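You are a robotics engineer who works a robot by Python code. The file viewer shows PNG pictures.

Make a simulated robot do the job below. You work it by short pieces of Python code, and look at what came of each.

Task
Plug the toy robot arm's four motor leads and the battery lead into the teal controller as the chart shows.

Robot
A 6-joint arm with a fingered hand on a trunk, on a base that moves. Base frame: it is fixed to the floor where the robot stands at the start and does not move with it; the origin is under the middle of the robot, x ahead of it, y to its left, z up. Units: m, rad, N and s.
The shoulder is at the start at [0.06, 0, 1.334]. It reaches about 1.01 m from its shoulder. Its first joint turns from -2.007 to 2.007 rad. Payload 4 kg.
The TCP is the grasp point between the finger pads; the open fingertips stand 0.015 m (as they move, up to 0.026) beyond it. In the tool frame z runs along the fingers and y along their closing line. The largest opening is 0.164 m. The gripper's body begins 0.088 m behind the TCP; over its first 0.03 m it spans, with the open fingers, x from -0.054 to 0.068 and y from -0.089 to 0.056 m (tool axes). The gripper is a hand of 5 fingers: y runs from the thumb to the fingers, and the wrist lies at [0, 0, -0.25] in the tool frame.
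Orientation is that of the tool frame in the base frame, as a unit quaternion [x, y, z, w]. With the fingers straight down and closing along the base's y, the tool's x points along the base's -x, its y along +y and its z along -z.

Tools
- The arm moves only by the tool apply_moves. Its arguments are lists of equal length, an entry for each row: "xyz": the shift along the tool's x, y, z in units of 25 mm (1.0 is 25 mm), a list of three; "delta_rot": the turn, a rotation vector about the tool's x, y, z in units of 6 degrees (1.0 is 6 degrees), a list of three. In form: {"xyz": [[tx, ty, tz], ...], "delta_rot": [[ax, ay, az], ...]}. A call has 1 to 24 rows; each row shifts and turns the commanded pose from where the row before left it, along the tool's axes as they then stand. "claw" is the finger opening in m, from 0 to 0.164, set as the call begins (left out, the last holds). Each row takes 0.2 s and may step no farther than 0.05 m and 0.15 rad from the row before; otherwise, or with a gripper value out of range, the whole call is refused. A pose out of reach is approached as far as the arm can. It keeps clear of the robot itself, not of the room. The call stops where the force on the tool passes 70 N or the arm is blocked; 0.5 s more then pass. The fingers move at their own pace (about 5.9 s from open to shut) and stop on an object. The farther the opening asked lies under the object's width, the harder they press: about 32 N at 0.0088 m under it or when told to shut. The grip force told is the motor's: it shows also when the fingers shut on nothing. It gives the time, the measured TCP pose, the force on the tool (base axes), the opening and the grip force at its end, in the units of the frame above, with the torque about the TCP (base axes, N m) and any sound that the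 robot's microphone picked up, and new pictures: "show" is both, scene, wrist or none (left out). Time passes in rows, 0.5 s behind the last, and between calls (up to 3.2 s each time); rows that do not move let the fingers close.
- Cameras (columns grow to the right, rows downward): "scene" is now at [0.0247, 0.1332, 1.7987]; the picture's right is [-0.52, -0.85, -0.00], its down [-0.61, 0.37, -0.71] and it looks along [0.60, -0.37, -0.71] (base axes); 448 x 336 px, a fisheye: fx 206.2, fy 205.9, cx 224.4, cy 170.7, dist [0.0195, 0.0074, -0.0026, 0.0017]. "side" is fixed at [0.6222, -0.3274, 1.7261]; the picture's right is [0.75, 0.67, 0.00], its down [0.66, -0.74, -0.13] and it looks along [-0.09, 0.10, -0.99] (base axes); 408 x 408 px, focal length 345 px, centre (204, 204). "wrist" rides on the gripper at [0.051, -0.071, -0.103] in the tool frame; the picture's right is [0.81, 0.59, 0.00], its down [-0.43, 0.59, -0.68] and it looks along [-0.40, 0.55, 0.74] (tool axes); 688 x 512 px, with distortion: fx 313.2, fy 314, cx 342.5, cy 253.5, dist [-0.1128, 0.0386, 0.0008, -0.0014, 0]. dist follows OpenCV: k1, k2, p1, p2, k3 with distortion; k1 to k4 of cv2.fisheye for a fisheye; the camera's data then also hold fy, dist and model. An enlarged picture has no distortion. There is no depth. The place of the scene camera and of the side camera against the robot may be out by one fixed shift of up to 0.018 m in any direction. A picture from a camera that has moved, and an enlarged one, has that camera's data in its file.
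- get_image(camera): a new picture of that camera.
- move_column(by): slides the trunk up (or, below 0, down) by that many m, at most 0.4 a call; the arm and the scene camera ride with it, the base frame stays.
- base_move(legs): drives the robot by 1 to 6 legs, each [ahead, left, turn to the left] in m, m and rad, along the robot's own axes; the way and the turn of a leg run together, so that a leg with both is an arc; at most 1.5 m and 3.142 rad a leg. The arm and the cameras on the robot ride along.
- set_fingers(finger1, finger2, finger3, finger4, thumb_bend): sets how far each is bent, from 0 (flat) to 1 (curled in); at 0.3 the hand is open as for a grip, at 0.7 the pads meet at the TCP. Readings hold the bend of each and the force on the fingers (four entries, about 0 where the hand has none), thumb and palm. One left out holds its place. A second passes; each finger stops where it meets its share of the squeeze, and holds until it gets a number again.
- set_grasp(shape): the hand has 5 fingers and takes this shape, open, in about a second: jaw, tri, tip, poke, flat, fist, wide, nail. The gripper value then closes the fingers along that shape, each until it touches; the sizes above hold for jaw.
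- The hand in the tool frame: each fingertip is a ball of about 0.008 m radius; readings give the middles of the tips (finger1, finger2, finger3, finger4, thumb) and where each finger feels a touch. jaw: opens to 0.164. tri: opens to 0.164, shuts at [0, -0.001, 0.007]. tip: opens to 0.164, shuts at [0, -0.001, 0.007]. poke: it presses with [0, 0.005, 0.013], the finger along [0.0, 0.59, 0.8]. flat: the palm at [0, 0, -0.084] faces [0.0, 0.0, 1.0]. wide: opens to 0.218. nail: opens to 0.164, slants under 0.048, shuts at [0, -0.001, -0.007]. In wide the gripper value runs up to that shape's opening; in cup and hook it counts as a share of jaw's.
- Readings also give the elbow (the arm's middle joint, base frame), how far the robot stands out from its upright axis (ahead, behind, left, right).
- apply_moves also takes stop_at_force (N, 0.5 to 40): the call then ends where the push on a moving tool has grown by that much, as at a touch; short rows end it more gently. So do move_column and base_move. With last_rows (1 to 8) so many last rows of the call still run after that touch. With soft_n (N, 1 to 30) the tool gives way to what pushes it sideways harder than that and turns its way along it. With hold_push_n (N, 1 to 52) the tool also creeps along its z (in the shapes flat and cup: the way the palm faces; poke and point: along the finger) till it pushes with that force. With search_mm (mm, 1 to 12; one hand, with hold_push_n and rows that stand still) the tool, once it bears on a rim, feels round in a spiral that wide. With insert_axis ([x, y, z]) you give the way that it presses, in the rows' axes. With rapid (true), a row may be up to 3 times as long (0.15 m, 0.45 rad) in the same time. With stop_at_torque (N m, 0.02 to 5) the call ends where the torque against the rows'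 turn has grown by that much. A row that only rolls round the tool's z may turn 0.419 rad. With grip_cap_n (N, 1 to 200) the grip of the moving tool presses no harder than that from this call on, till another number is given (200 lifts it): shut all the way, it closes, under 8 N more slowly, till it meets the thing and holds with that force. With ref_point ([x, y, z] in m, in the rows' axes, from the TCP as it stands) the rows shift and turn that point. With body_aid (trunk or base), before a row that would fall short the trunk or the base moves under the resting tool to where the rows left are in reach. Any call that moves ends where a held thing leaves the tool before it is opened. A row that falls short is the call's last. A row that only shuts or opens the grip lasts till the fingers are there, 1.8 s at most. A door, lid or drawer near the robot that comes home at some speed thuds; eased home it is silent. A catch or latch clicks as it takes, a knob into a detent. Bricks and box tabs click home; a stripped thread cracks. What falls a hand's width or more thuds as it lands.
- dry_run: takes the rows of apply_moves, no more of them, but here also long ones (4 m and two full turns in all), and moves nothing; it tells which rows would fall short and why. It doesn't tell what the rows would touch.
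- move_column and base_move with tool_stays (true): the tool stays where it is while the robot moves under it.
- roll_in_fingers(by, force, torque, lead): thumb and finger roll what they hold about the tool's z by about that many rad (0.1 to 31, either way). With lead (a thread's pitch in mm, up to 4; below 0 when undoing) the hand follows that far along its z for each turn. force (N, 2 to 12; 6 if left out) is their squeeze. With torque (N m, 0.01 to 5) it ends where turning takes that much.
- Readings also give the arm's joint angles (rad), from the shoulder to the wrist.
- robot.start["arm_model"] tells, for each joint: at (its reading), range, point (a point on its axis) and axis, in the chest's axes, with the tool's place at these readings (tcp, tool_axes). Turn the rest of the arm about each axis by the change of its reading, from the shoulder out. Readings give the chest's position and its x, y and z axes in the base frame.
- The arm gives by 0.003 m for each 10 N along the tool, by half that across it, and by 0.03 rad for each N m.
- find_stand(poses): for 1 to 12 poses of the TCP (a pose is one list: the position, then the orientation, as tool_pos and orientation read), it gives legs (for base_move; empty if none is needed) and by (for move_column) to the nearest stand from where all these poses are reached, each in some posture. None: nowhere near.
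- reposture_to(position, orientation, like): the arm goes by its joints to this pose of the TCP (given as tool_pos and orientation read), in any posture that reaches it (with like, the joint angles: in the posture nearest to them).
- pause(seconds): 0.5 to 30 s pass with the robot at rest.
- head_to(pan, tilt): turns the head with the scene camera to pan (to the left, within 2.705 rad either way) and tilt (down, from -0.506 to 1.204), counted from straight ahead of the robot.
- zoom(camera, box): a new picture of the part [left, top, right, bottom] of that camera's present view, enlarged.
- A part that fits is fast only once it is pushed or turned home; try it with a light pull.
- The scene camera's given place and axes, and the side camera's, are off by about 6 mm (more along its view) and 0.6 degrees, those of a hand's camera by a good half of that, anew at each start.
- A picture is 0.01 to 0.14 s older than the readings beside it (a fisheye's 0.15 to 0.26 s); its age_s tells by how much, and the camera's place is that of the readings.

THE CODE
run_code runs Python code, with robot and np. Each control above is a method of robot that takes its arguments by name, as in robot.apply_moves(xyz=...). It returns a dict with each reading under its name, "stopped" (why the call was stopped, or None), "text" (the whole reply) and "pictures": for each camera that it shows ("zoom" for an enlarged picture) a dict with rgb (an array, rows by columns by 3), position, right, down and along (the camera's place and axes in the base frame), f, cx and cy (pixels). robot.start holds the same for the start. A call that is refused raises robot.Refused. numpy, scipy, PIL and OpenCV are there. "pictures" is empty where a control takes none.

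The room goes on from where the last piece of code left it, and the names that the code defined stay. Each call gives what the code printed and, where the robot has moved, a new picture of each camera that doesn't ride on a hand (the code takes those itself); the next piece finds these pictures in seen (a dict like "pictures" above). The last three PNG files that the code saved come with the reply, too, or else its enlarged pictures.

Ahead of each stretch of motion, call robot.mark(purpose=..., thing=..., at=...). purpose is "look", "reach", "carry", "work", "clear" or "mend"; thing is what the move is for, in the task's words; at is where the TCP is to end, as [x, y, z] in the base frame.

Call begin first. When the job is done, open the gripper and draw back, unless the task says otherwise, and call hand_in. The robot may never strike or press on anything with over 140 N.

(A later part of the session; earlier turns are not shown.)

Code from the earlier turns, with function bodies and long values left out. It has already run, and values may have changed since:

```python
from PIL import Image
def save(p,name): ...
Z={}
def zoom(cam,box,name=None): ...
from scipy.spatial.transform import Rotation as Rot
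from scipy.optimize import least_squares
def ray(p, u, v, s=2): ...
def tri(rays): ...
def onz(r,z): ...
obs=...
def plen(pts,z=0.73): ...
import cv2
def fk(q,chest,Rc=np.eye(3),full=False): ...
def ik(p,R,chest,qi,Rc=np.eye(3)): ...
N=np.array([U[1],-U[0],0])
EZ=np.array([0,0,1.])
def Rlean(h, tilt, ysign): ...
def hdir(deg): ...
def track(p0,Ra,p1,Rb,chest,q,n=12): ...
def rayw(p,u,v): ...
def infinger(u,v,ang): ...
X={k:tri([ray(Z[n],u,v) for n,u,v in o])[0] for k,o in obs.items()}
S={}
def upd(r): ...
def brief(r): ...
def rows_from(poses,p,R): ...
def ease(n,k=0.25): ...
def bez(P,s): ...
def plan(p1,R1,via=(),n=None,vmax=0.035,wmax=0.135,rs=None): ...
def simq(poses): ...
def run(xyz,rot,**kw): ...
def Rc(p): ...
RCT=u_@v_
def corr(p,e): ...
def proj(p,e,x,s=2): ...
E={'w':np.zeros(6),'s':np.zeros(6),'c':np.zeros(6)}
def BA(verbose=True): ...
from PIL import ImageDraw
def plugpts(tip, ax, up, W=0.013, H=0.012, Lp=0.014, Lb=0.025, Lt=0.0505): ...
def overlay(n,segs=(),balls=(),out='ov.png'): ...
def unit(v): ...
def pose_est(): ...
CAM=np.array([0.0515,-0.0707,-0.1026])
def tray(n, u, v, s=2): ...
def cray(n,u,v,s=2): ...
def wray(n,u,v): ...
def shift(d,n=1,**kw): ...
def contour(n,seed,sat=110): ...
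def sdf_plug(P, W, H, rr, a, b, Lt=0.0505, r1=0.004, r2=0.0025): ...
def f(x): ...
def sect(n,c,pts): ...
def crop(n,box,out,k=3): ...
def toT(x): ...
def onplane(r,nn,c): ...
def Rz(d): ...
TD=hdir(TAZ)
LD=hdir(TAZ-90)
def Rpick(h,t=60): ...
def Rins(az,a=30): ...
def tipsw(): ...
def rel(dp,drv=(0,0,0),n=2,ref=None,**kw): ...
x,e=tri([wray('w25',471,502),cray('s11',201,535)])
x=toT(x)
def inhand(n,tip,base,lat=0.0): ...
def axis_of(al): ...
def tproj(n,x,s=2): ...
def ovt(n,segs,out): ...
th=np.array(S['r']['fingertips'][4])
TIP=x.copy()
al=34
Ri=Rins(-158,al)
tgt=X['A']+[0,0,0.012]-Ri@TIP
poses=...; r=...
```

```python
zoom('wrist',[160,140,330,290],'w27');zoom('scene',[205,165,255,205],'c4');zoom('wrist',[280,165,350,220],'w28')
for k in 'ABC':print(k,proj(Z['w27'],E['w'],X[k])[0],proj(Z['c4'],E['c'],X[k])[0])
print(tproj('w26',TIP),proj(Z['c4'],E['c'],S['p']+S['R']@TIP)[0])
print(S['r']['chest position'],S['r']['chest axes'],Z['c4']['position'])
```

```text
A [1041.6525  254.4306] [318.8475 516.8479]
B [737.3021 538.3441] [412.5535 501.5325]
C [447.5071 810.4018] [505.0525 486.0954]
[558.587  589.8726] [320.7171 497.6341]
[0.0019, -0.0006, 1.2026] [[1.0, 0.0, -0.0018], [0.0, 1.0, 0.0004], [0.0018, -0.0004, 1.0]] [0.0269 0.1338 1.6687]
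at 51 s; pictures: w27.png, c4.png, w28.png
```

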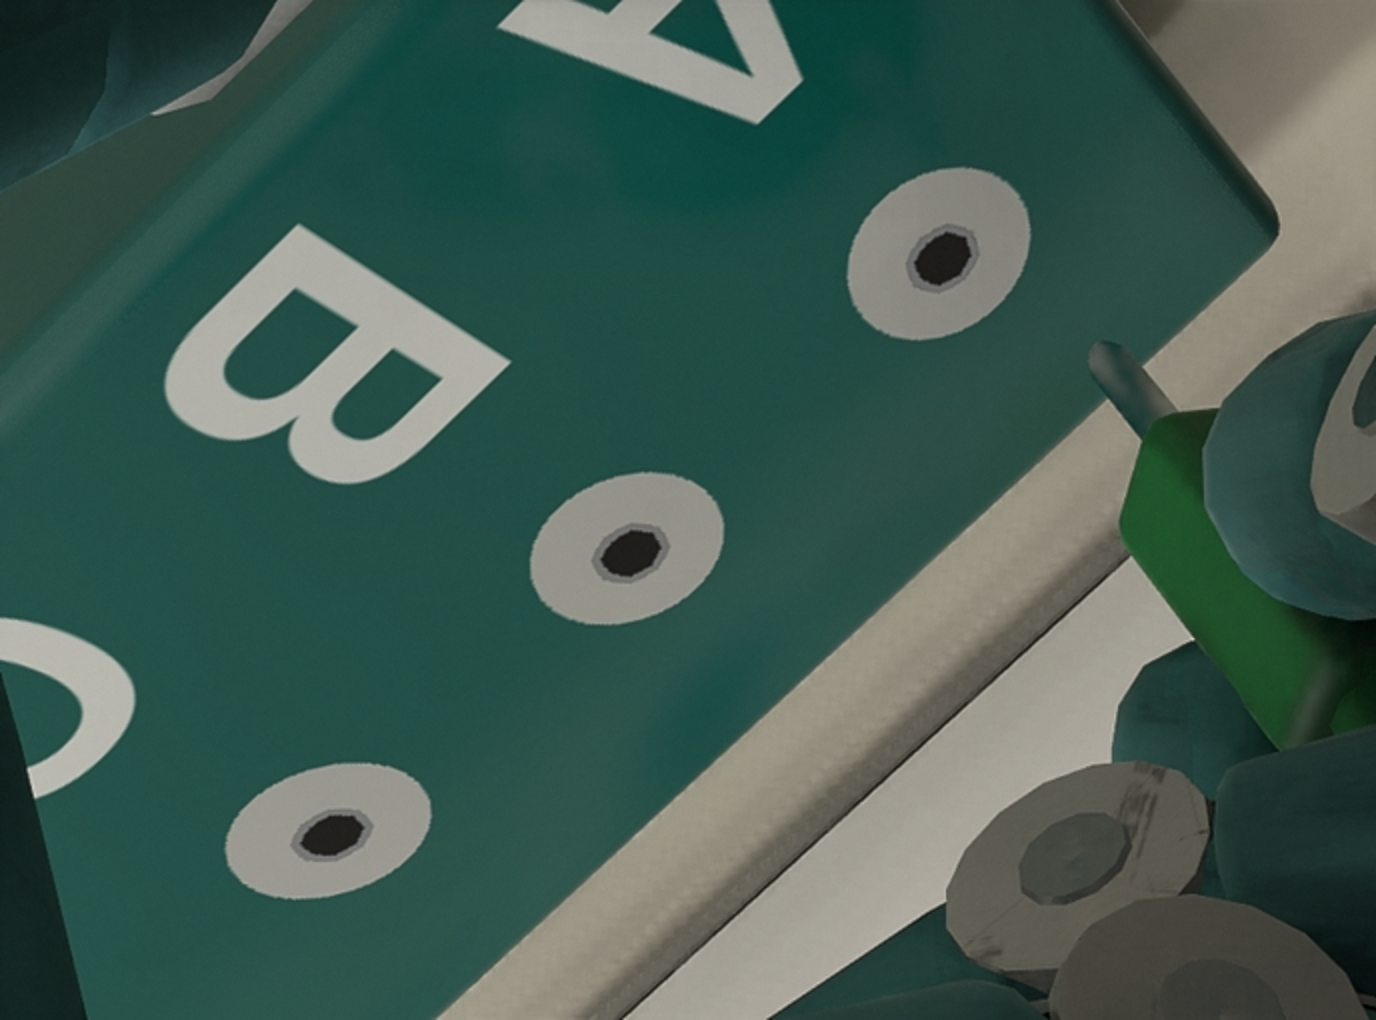

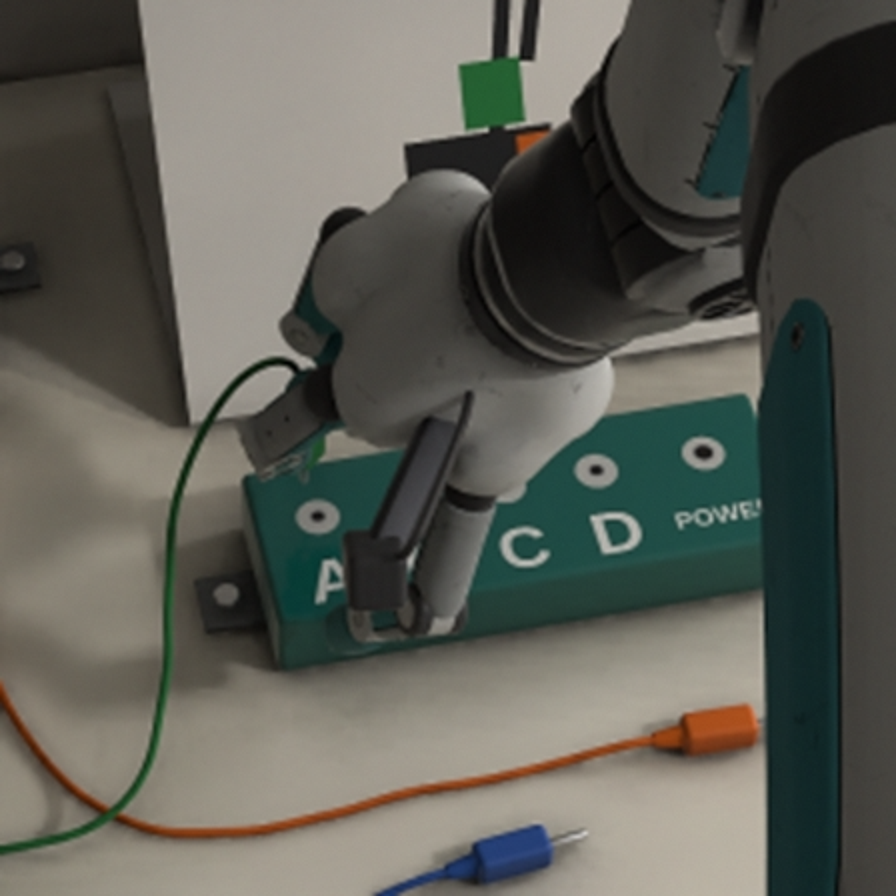

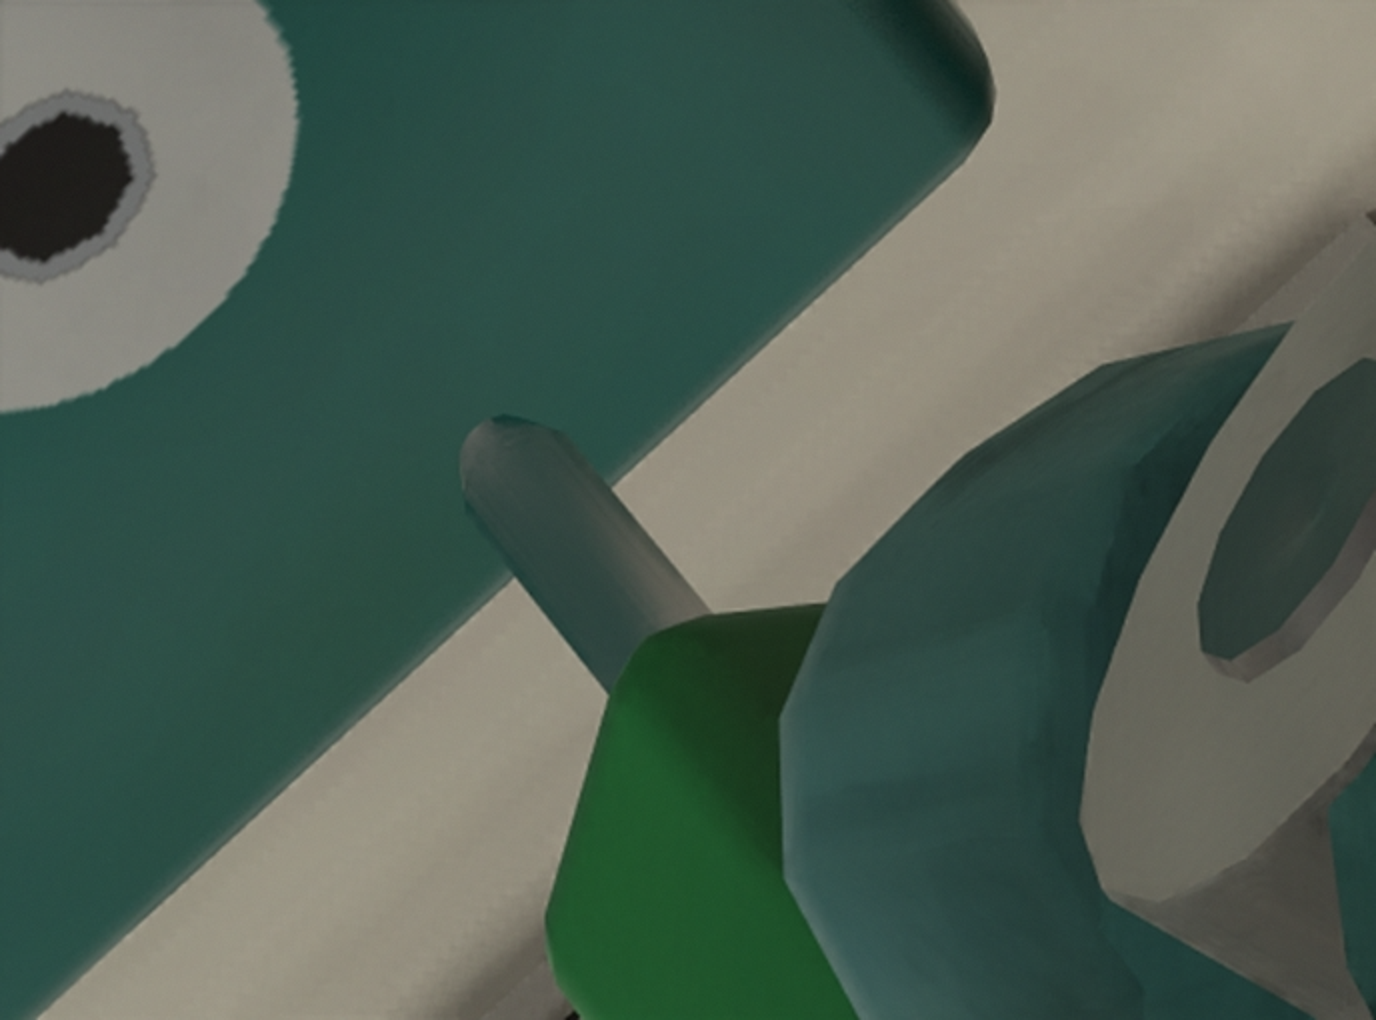

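```python
POSE={};VP={}
def addpose(k,names,p=None,w=1.0):
    z=Z[names[0]];R=Rc(z)@RCT.T;pc=np.array(z['position'])-R@CAM
    if p is None: p,R,w=S['p'],Rot.from_matrix([R,S['R']]).mean().as_matrix(),1.0
    POSE[k]=(w*np.array(p)+(1-w)*pc,R)
    for n in names:VP[n]=k
addpose(1,['w1','w2','w3'],[0.2531,-0.4062,1.0494],0.6);addpose(2,['w4','w5'],[0.2518,-0.4051,0.9196],0.5)
addpose(3,['w6','w7','w8'],[0.4931,-0.1885,0.7764]);addpose(4,['w14','w15'],[0.4816,-0.2023,0.7607])
addpose(5,['w19'],[0.4829,-0.2056,0.7399]);addpose(6,['w25'],[0.4814,-0.2047,0.7386],0.5);addpose(7,['w26','w27','w28'])
obs['dip3']=[('w6',1138,120),('s6',241,507)];obs['dip4']=[('w14',828,645),('s7',230,352)];obs['pip4']=[('w14',1178,765),('s7',264,240)]
obs['g2']=[('w14',678,424),('s7',146,518),('w19',632,482),('s9',210,533)]
obs['y_tip']+=[('w15',322,146)];obs['y_tail']+=[('w15',997,862)]
obs['dip5']=[('w19',1030,394),('s9',316,324)];obs['dip6']=[('w25',852,542),('s11',315,347)];obs['g3']=[('w25',471,502),('s11',201,535)]
obs['A']+=[('w27',943,258),('c4',318,517)];obs['B']+=[('w27',631,553)];obs['C']+=[('w27',332,835),('s12',195,580)];obs['D']+=[('c4',596,470),('s12',69,652)];obs['P']+=[('c4',703,453)]
obs['corner']=[('w27',1279,228),('s12',582,488)]
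DP={}
def campose(n,e,dp):
    if n[0]!='w':return corr(Z[n],e)
    p,R=POSE[VP[n]];R=Rot.from_rotvec(dp[3:]).as_matrix()@R;p=p+dp[:3]
    return p+R@(CAM+RCT@e[:3]),R@RCT@Rot.from_rotvec(e[3:]).as_matrix()
def BA(show='ABCDP'):
    names=list(obs);pk=list(POSE);m=18+6*len(pk)
    for k in names:
        if k not in X:X[k]=tri([cray(*o) for o in obs[k]])[0]
    def f(x,pr=False):
        e={'w':x[:6],'s':x[6:12],'c':x[12:18]};res=[x[:3]/0.003,x[3:6]/0.005,x[6:9]/0.008,x[9:12]/0.007,x[12:15]/0.008,x[15:18]/0.007]
        dp={k:x[18+6*i:24+6*i] for i,k in enumerate(pk)}
        for k in pk:res+=[dp[k][:3]/0.0006,dp[k][3:]/0.0015]
        cp={}
        for i,k in enumerate(names):
            for n,u,v in obs[k]:
                if n not in cp:cp[n]=campose(n,e[n[0]],dp.get(VP.get(n)))
                o,R=cp[n];d=R.T@(x[m+3*i:m+3+3*i]-o);p=Z[n]
                er=d[:2]-np.array([u/2-p['cx'],v/2-p['cy']])/p['f']*d[2]
                res.append(er/{'w':0.00025,'s':0.0004,'c':0.0007}[n[0]])
                if pr and np.linalg.norm(er)>0.0008:print('  res',k,n,er*1000)
        return np.concatenate(res)
    s=least_squares(f,np.r_[E['w'],E['s'],E['c'],np.zeros(6*len(pk)),np.concatenate([X[k] for k in names])],x_scale=0.001)
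    x=s.x;E['w'],E['s'],E['c']=x[:6],x[6:12],x[12:18];sd=np.sqrt(np.diag(np.linalg.inv(s.jac.T@s.jac)))
    for i,k in enumerate(pk):DP[k]=x[18+6*i:24+6*i];print('pose',k,DP[k]*1000)
    for i,k in enumerate(names):
        X[k]=x[m+3*i:m+3+3*i]
        if k in show:print(k,X[k],sd[m+3*i:m+3+3*i])
    f(x,True);print(E,'cost',s.cost,'sd',sd[:6])
BA(list('ABCDP')+['g2','y_tip','o_tip'])
p,R=POSE[6];x=(Rot.from_rotvec(DP[6][3:]).as_matrix()@R).T@(X['g3']-p-DP[6][:3]);print('tip',x,'lat',x@LD,'t',x@TD)
crop('c4',(260,420,380,540),'k1.png',7)
```

```text
pose 1 [-0.0752 -0.1517 -0.4027 -0.5529  0.7293 -1.2969]
pose 2 [ 0.2807 -0.0986  0.1276 -0.1814 -0.0449  0.8398]
pose 3 [-0.2157  0.4782  0.0595  0.0881 -0.499   0.531 ]
pose 4 [-0.2487  0.2496 -0.0736  0.1065  0.0568 -0.3371]
pose 5 [ 0.0709 -0.1242  0.2262 -0.0421  0.0056  0.0798]
pose 6 [-0.109  -0.0478  0.0099  0.0187 -0.0185  0.108 ]
pose 7 [ 0.3197 -0.2837  0.0564 -0.0225 -0.1154 -0.0345]
A [ 0.6741 -0.2543  0.7502] [0.0007 0.0008 0.0009]
B [ 0.6628 -0.2866  0.7502] [0.0007 0.0008 0.0008]
C [ 0.6516 -0.3187  0.7502] [0.0006 0.0007 0.0008]
D [ 0.6406 -0.3508  0.7501] [0.0006 0.0007 0.0007]
P [ 0.6274 -0.3887  0.75  ] [0.0006 0.0007 0.0007]
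o_tip [ 0.5289 -0.3583  0.7262] [0.0006 0.0006 0.0007]
y_tip [ 0.4355 -0.1828  0.7261] [0.0008 0.0009 0.0009]
g2 [ 0.4658 -0.235   0.726 ] [0.0007 0.0008 0.0007]
  res b_tail c1 [-0.2348  0.9657]
  res y_tail c1 [-0.8964 -0.018 ]
{'w': array([ 0.0063,  0.0011,  0.003 ,  0.0021, -0.0006,  0.0042]), 's': array([-0.0045,  0.0024, -0.0028,  0.0008, -0.0021,  0.0008]), 'c': array([ 0.0002,  0.0041,  0.0002, -0.0003,  0.0074,  0.0013])} cost 18.85752265199906 sd [0.0008 0.0007 0.0011 0.0022 0.0022 0.0026]
tip [-0.0077 -0.0111  0.0341] lat 0.00028545937290729766 t -0.013552544956344672
at 51 s; pictures: k1.png
```

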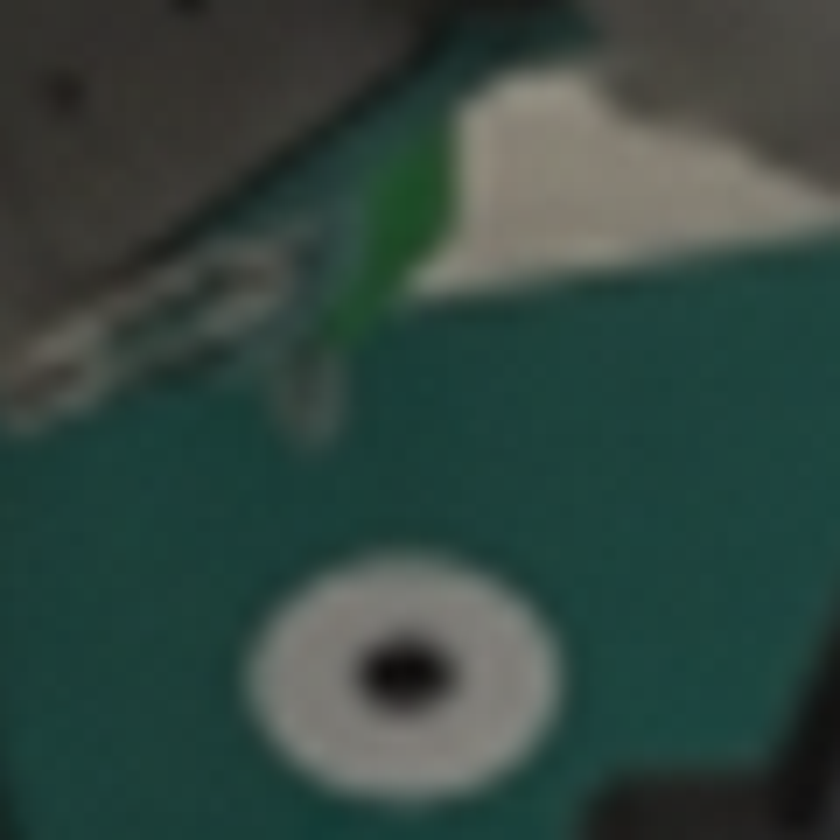

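```python
TIP=x.copy()
def truepose(k):
    p,R=POSE[k];return p+DP[k][:3],Rot.from_rotvec(DP[k][3:]).as_matrix()@R
p7,R7=truepose(7);print('tip - A',(p7+R7@TIP-X['A'])*1000,'scene pred',proj(Z['c4'],E['c'],p7+R7@TIP)[0],proj(Z['c4'],E['c'],X['A'])[0])
def edge_alpha(n,a,b):
    o,d1=tray(n,*a);_,d2=tray(n,*b);ax=unit(np.cross(np.cross(d1,d2),LD));ax*=np.sign(ax[2]);return np.degrees(np.arctan2(-ax@TD,ax[2]))
def fitedge(n,a,b,w=10):
    im=cv2.GaussianBlur(cv2.resize(Z[n]['rgb'],None,fx=2,fy=2,interpolation=cv2.INTER_CUBIC).astype(np.float32),(0,0),1.2)
    a=np.array(a,float);b=np.array(b,float);d=unit(b-a);nn=np.array([-d[1],d[0]]);P=[];ss=np.arange(-w,w+.01,.25)
    for t in np.linspace(0,1,40):
        c=a+(b-a)*t;q=(c+ss[:,None]*nn).astype(np.float32);v=cv2.remap(im,q[None,:,0],q[None,:,1],cv2.INTER_CUBIC)[0]
        g=np.linalg.norm(np.gradient(v,axis=0),axis=1)**4;P.append(c+nn*(g@ss/g.sum())+.5)
    P=np.array(P);m=P.mean(0);dd=np.linalg.svd(P-m)[2][0];L=np.linalg.norm(b-a)/2
    return m-dd*L,m+dd*L
for n,a,b in [('w19',(665,737),(822,965)),('w23',(578,755),(742,990)),('w25',(514,770),(692,1005)),('w26',(602,858),(690,972))]:
    print(n,edge_alpha(n,*fitedge(n,a,b)))
print('present lean',np.degrees(np.arccos(-R7[2,2])),'lat tilt',np.degrees((R7@LD)[2]))
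```

```text
tip - A [ 4.7472  3.3783 14.3662] scene pred [302.282  485.7392] [317.6194 516.963 ]
w19 29.58702113075328
w23 31.989935738058044
w25 34.25465883355368
w26 33.56252030649899
present lean 34.2066188914224 lat tilt 0.12044251427476176
at 51 s; pictures: none, as the robot has not moved
```

```python
d=X['A']+[0,0,0.003]-(p7+R7@TIP)
r=rel(d,n=4);pose_est()
def hole(n,guess):
    im=cv2.resize(Z[n]['rgb'],None,fx=2,fy=2,interpolation=cv2.INTER_CUBIC);g=im.max(2).astype(float)
    u,v=int(guess[0]),int(guess[1]);return u,v
def offset(n,hp,tp=None,key='A'):
    # pin tip minus socket, with the socket's depth taken from the pose
    o,dd=wray(n,*hp);s=onz((o,dd),X[key][2]);s2=o+dd*((X[key]-o)@dd)
    t=TIP if tp is None else onplane(tray(n,*tp),LD,TIP@LD)
    t=S['p']+S['R']@t;print('tip-socket (by z)',(t-s)*1000,'(by depth)',(t-s2)*1000,'(pose only)',(t-X[key])*1000);return t-s2
zoom('wrist',[265,145,350,215],'w29');zoom('scene',[205,170,243,200],'c5')
print(tproj('w29',TIP),tproj('w29',toT(X['A'])),tproj('w29',TIP+S['R'].T@[0,0,-0.003]))
```

```text
t 52.4 stopped: None pos [ 0.6681 -0.2582  0.7893] F [0.4, -0.6, 0.5] T [0.0, 0.0, -0.04] 
  bend [0.68, 1.0, 0.68, 0.87, 0.41] ff [8.6, 0.1, 8.6, 0.0, 0.1, 0.0] q [0.579, 1.103, 0.0, 1.517, 1.295, 0.499, -1.496] 
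  tips [[0.0098, -0.0057, 0.0082], [-0.0124, -0.0183, -0.0474], [-0.008, 0.0076, 0.0077], [0.0139, 0.0048, -0.0213], [0.0, -0.0706, 0.0058]]
[641.2093 633.2279] [609.432  559.5973] [600.4512 583.5083]
at 52 s; pictures: scene, side, w29.png, c5.png
```

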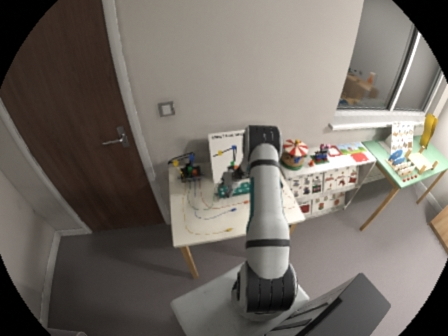

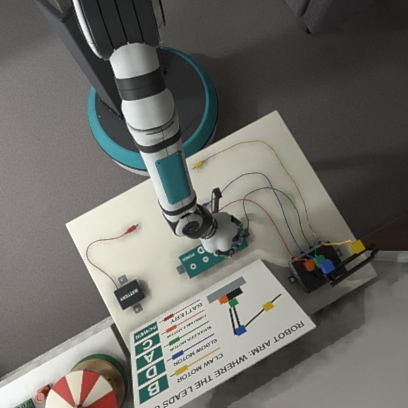

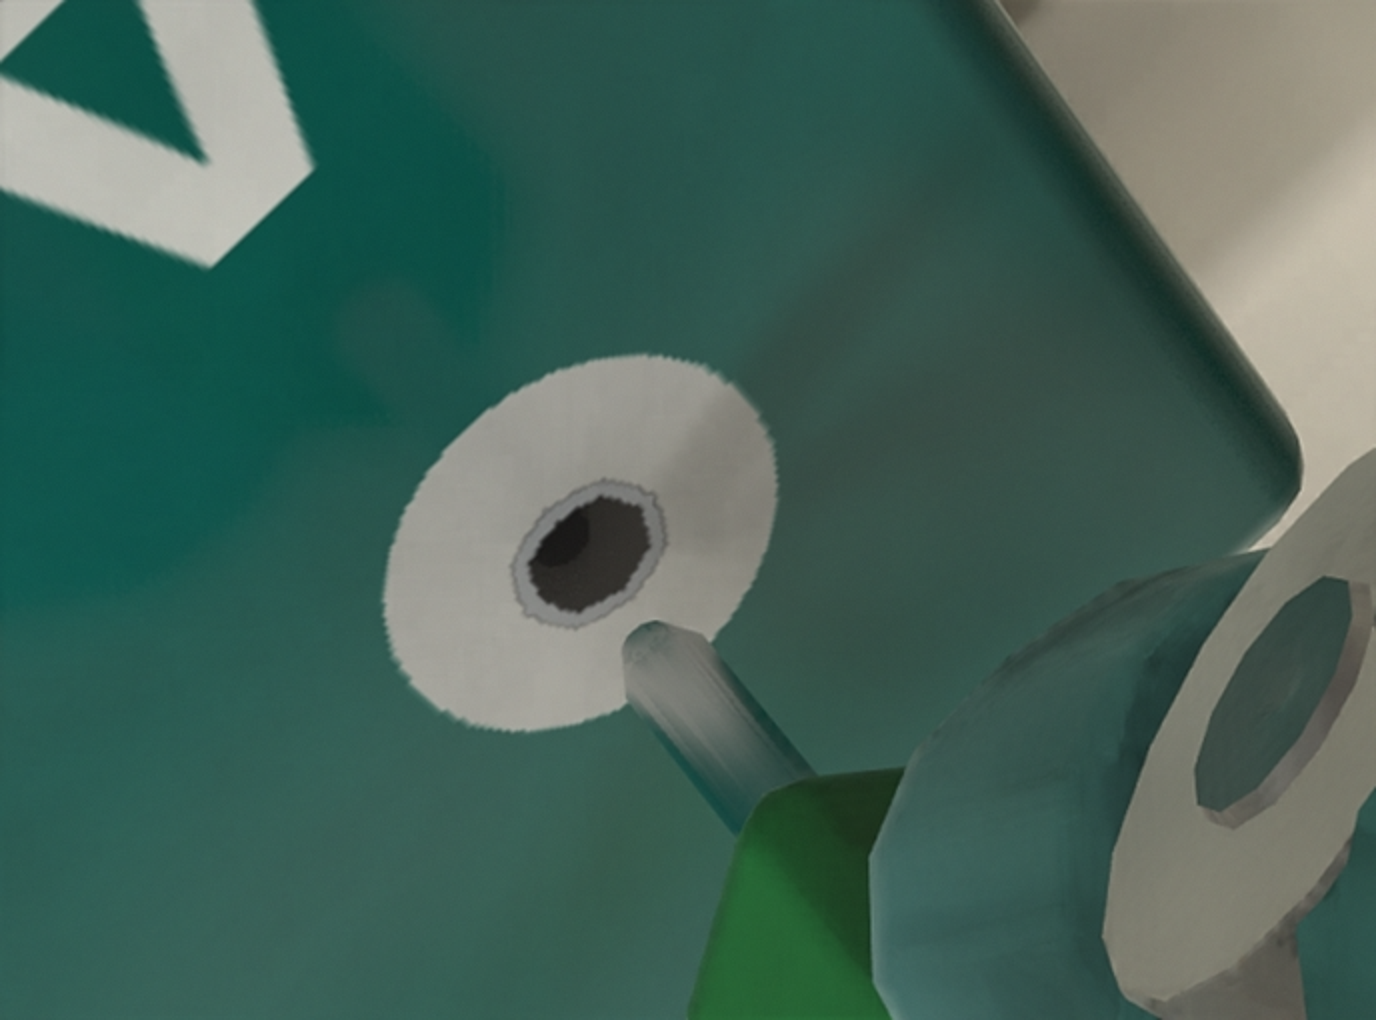

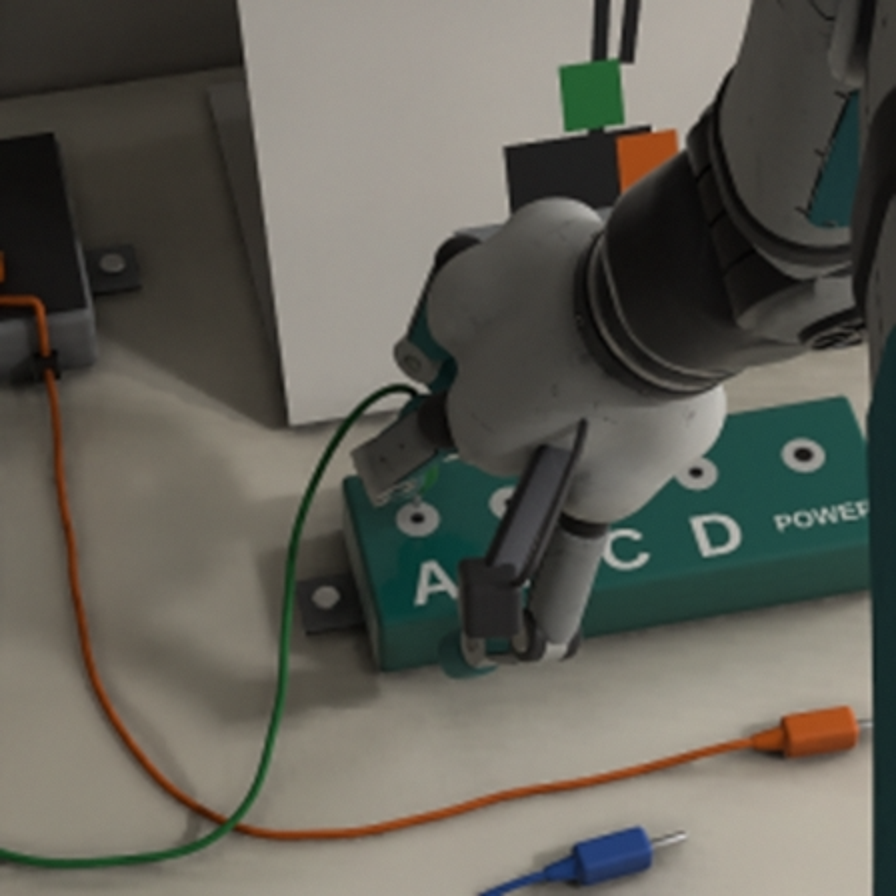

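```python
d=offset('w29',(590,553),(642,631))
robot.mark(purpose='work',thing='green shoulder motor lead plug into socket A',at=(S['p']+[0,0,-0.018]).tolist())
z0=S['p'][2]
xyz=[(S['R'].T@np.array([-d[0]/2,-d[1]/2,-0.001])/0.025).tolist()]*2+[(S['R'].T@np.array([0,0,-0.001])/0.025).tolist()]*10
r=run(xyz,[[0,0,0]]*len(xyz),stop_at_force=3);pose_est();print('down',(z0-S['p'][2])*1000,'tip z',(S['p']+S['R']@TIP)[2],r.get('sound'))
zoom('wrist',[265,145,350,215],'w30')
```

```text
tip-socket (by z) [ 1.0814 -0.8202  3.0859] (by depth) [ 0.6811 -0.6479  3.5109] (pose only) [ 0.151  -0.8311  3.0859]
t 55.1 stopped: stopped in row 11: the force on the tool changed by as much as was asked; the commanded pose now lies on the row's line, as far along as the tool got pos [ 0.6663 -0.2574  0.7813] F [0.3, 0.8, 1.3] T [0.0, 0.0, 0.0] 
  bend [0.68, 1.0, 0.68, 0.87, 0.41] ff [9.1, 0.0, 9.2, 0.1, 0.0, 0.0] q [0.578, 1.117, 0.0, 1.513, 1.316, 0.496, -1.518] 
  tips [[0.0098, -0.0057, 0.0082], [-0.0124, -0.0183, -0.0474], [-0.008, 0.0076, 0.0077], [0.0139, 0.0048, -0.0213], [0.0, -0.0706, 0.0058]]
down 7.326431505198738 tip z 0.7460744070349825 None
at 55 s; pictures: scene, side, w30.png
```

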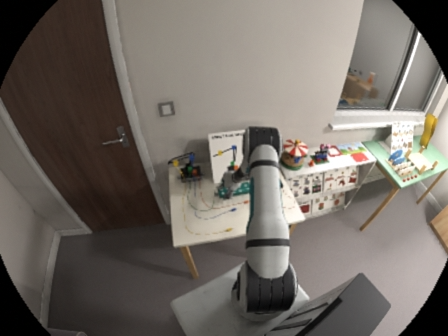

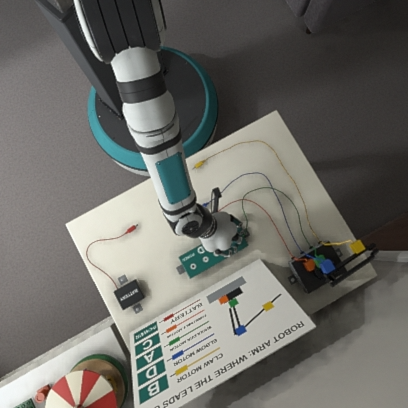

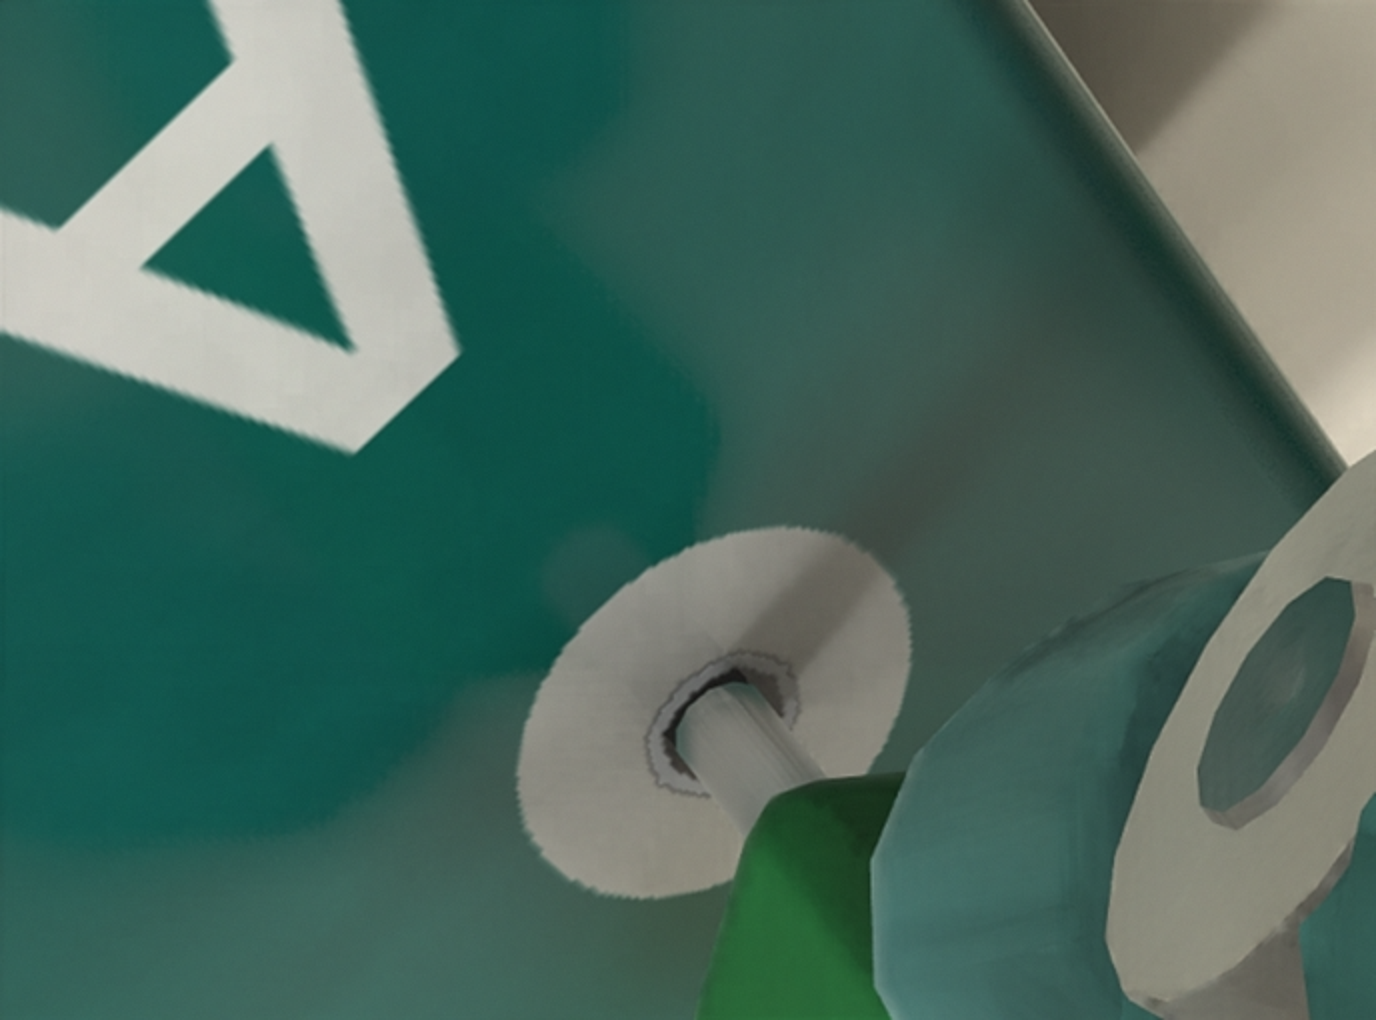

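```python
r=shift([0,0,-0.012],12,stop_at_force=10);print(r['text']);pose_est();print('tip z',(S['p']+S['R']@TIP)[2])
zoom('wrist',[275,160,360,230],'w31');zoom('scene',[205,170,243,200],'c5')
```

```text
t 57.6 stopped: None pos [ 0.6668 -0.2573  0.7733] F [-1.9, -0.7, 10.4] T [0.02, -0.09, 0.02] 
  bend [0.68, 1.0, 0.68, 0.87, 0.41] ff [11.1, 0.1, 11.0, 0.1, 0.0, 0.1] q [0.578, 1.14, 0.0, 1.497, 1.333, 0.496, -1.536] 
  tips [[0.0112, -0.0036, 0.0071], [-0.0124, -0.0183, -0.0474], [-0.0071, 0.0084, 0.0066], [0.0139, 0.0048, -0.0213], [0.0, -0.0706, 0.0058]]
clock: 57.6
tool_pos: [0.6668, -0.2573, 0.7733]
orientation: [0.754, 0.586, 0.284, 0.083]
force: [-1.9, -0.7, 10.4]
wrist_torque: [0.02, -0.09, 0.02]
gripper_width: 0.0509
gripper_force: 11.5
shape: fingers
bend: [0.68, 1.0, 0.68, 0.87, 0.41]
finger forces: [11.1, 0.1, 11.0, 0.1, 0.0, 0.1]
fingertips: [[0.0112, -0.0036, 0.0071], [-0.0124, -0.0183, -0.0474], [-0.0071, 0.0084, 0.0066], [0.0139, 0.0048, -0.0213], [0.0, -0.0706, 0.0058]]
touch: [[0.0069, -0.0007, 0.0071], -, [-0.0024, 0.0058, 0.0066], -, -]
joint angles: [0.578, 1.14, 0.0, 1.497, 1.333, 0.496, -1.536]
elbow: [0.3418, -0.1822, 1.3171]
joints allow a turn about the tool's z of: [4.538, -1.396]
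trunk travel left (down, up): [-0.732, 0.258]
robot x, y, heading: [0.0007, -0.0024, -0.0]
stands out: [0.693, 0.308, 0.308, 0.365]
chest position: [0.001, 0.0003, 1.2033]
chest axes: [[1.0, -0.0001, -0.0008], [0.0001, 1.0, 0.0002], [0.0008, -0.0002, 1.0]]
head pan, tilt: [-0.545, 0.787]
tip z 0.7378964105888575
at 58 s; pictures: scene, side, w31.png, c5.png
```

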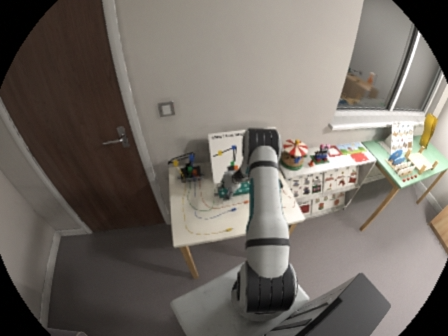

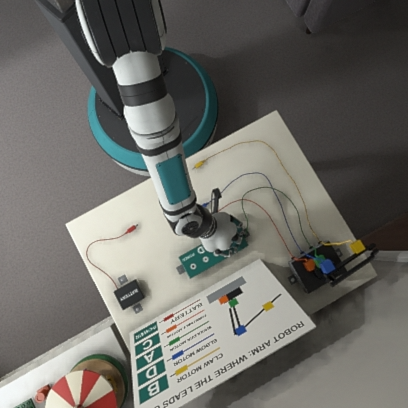

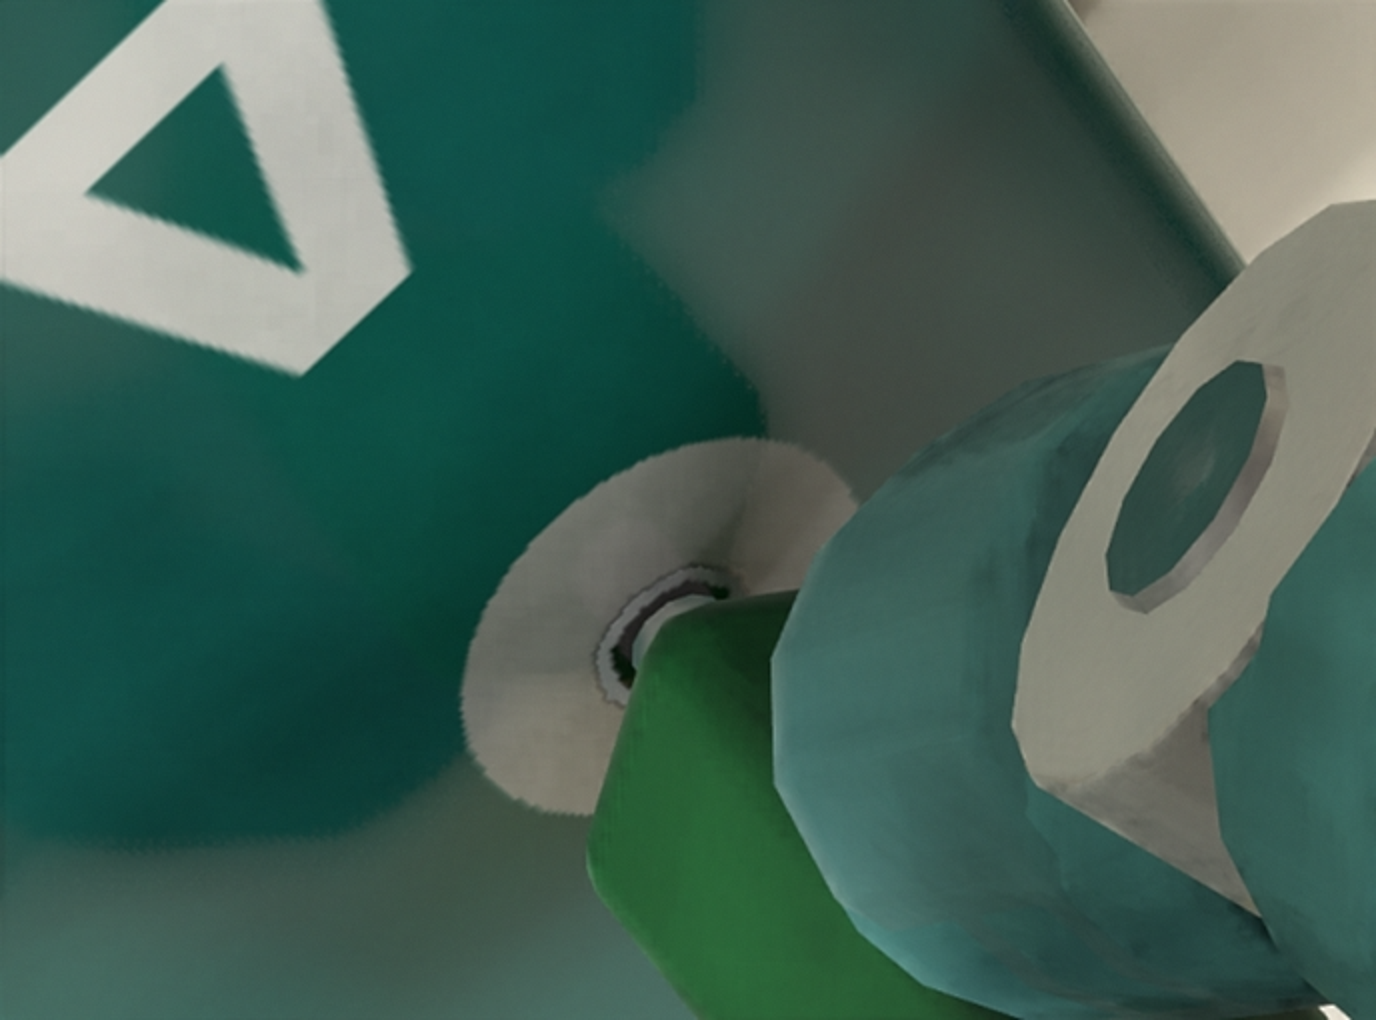

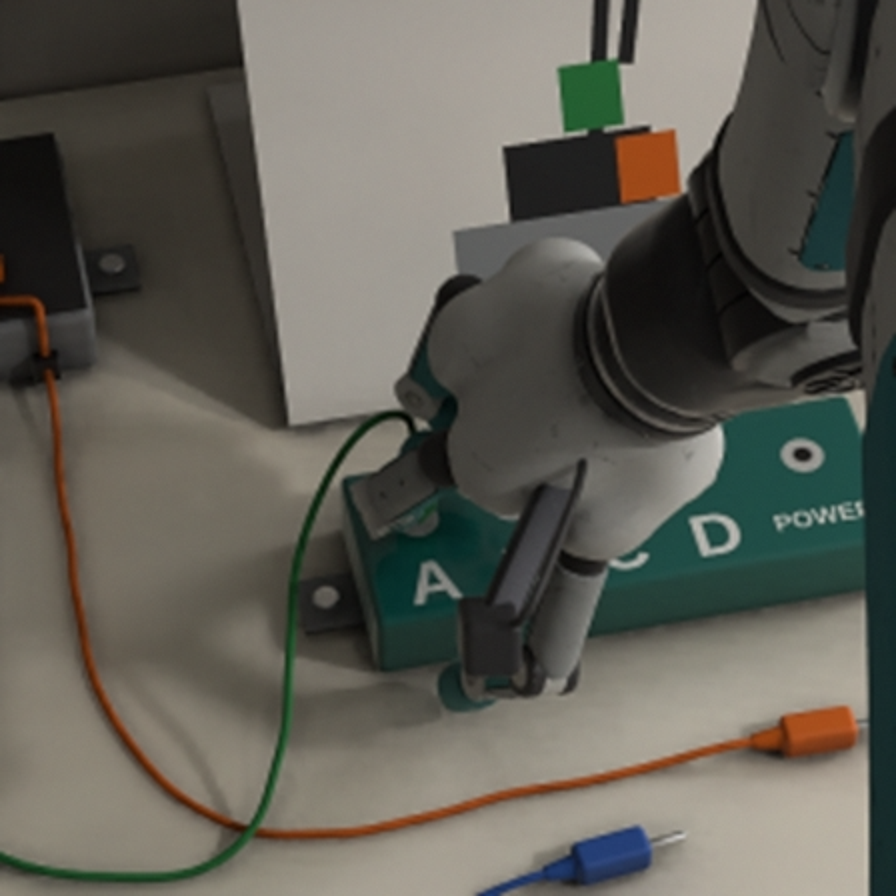

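```python
def thumbinfo():
    t=S['p']+S['R']@np.array(S['r']['fingertips'][4]);print('thumb n %.1f z-table %.1f'%((t-X['A'])@N*1000,(t[2]-0.7205)*1000))
thumbinfo()
r=upd(robot.set_fingers(thumb_bend=0.44));brief(r);thumbinfo()
HL=hdir(-158)
xyz=[(S['R'].T@(HL*0.0004+[0,0,-0.0008])/0.025).tolist()]*3+[(S['R'].T@np.array([0,0,-0.0008])/0.025).tolist()]*3
r=run(xyz,[[0,0,0]]*len(xyz),stop_at_force=7);pose_est();print(r.get('sound'),r.get('touch'));thumbinfo()
zoom('wrist',[275,160,360,230],'w32')
```

```text
thumb n -66.8 z-table 16.1
t 58.5 stopped: None pos [ 0.6669 -0.2573  0.7732] F [-1.45, -0.89, 9.86] T [0.01, -0.03, 0.02] 
  bend [0.68, 1.0, 0.68, 0.87, 0.43] ff [10.9, 0.0, 11.0, 0.0, 0.0, 0.0] q [0.578, 1.14, 0.0, 1.497, 1.333, 0.496, -1.536] 
  tips [[0.0112, -0.0036, 0.0071], [-0.0124, -0.0183, -0.0474], [-0.0071, 0.0084, 0.0066], [0.0139, 0.0048, -0.0213], [0.0005, -0.0621, 0.0063]]
thumb n -58.4 z-table 19.2
t 60.1 stopped: None pos [ 0.6662 -0.2583  0.769 ] F [-1.2, 1.3, 10.0] T [0.03, -0.07, 0.01] 
  bend [0.68, 1.0, 0.68, 0.87, 0.43] ff [11.3, 0.0, 10.6, 0.0, 0.0, 0.0] q [0.579, 1.152, 0.0, 1.489, 1.342, 0.496, -1.55] 
  tips [[0.0112, -0.0036, 0.0071], [-0.0124, -0.0183, -0.0474], [-0.0071, 0.0084, 0.0066], [0.0139, 0.0048, -0.0213], [0.0005, -0.0621, 0.0063]]
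None [[0.0071, -0.0013, 0.0069], None, [-0.0018, 0.0052, 0.0069], None, None]
thumb n -59.3 z-table 14.9
at 60 s; pictures: scene, side, w32.png
```

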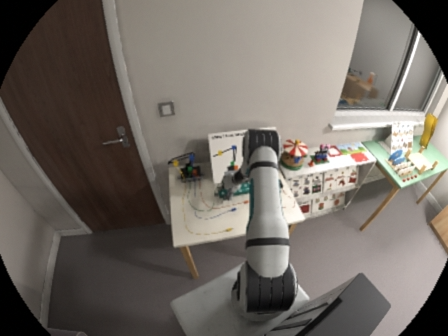

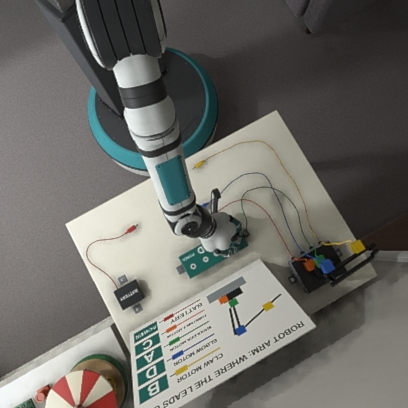

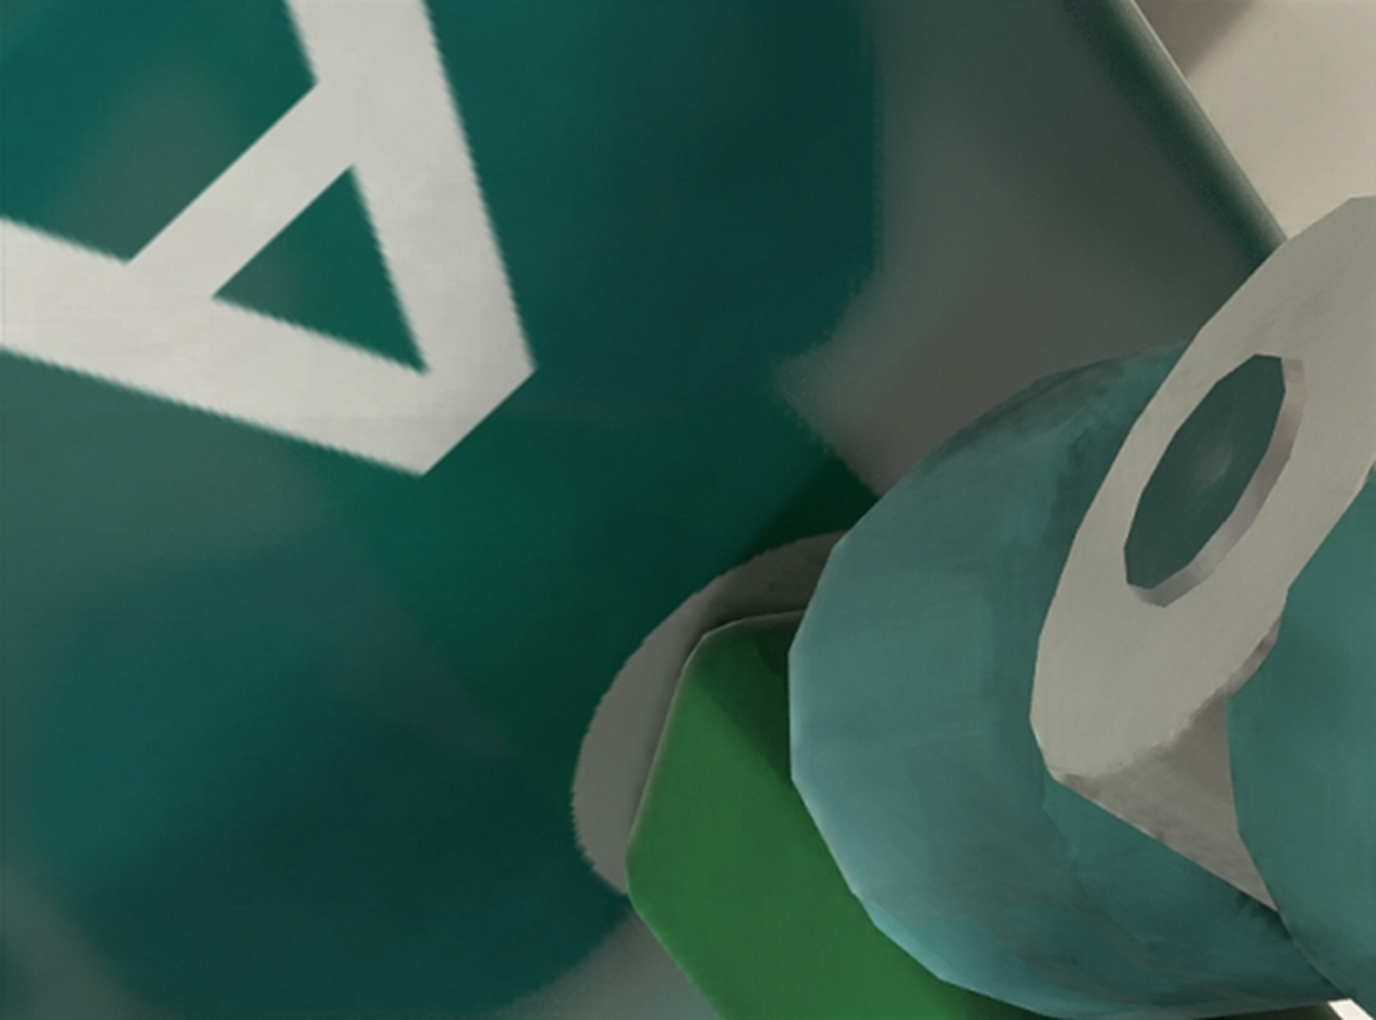

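```python
r=shift([0,0,-0.0056],8,stop_at_force=6);print(r['text']);pose_est();thumbinfo()
zoom('wrist',[275,160,360,230],'w33')
```

```text
t 62.2 stopped: None pos [ 0.6666 -0.2587  0.7651] F [-1.7, 1.2, 13.3] T [0.05, -0.07, 0.03] 
  bend [0.68, 1.0, 0.68, 0.87, 0.44] ff [13.8, 0.0, 10.9, 0.1, 0.1, 0.0] q [0.581, 1.166, 0.0, 1.478, 1.346, 0.497, -1.553] 
  tips [[0.0121, -0.0046, 0.0074], [-0.0124, -0.0183, -0.0474], [-0.0059, 0.0087, 0.0067], [0.0139, 0.0048, -0.0213], [0.0002, -0.0598, 0.0056]]
clock: 62.2
tool_pos: [0.6666, -0.2587, 0.7651]
orientation: [0.754, 0.586, 0.285, 0.083]
force: [-1.7, 1.2, 13.3]
wrist_torque: [0.05, -0.07, 0.03]
gripper_width: 0.0426
gripper_force: 12.1
shape: fingers
bend: [0.68, 1.0, 0.68, 0.87, 0.44]
finger forces: [13.8, 0.0, 10.9, 0.1, 0.1, 0.0]
fingertips: [[0.0121, -0.0046, 0.0074], [-0.0124, -0.0183, -0.0474], [-0.0059, 0.0087, 0.0067], [0.0139, 0.0048, -0.0213], [0.0002, -0.0598, 0.0056]]
touch: [[0.0076, -0.0022, 0.0081], -, [-0.0015, 0.0057, 0.0063], -, -]
joint angles: [0.581, 1.166, 0.0, 1.478, 1.346, 0.497, -1.553]
elbow: [0.3443, -0.1846, 1.3058]
joints allow a turn about the tool's z of: [4.538, -1.396]
trunk travel left (down, up): [-0.732, 0.258]
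robot x, y, heading: [0.0007, -0.0024, -0.0]
stands out: [0.692, 0.308, 0.308, 0.367]
chest position: [0.0007, 0.0006, 1.2033]
chest axes: [[1.0, 0.0, -0.0006], [0.0, 1.0, 0.0], [0.0006, 0.0, 1.0]]
head pan, tilt: [-0.545, 0.787]
thumb n -57.4 z-table 11.7
at 62 s; pictures: scene, side, w33.png
```

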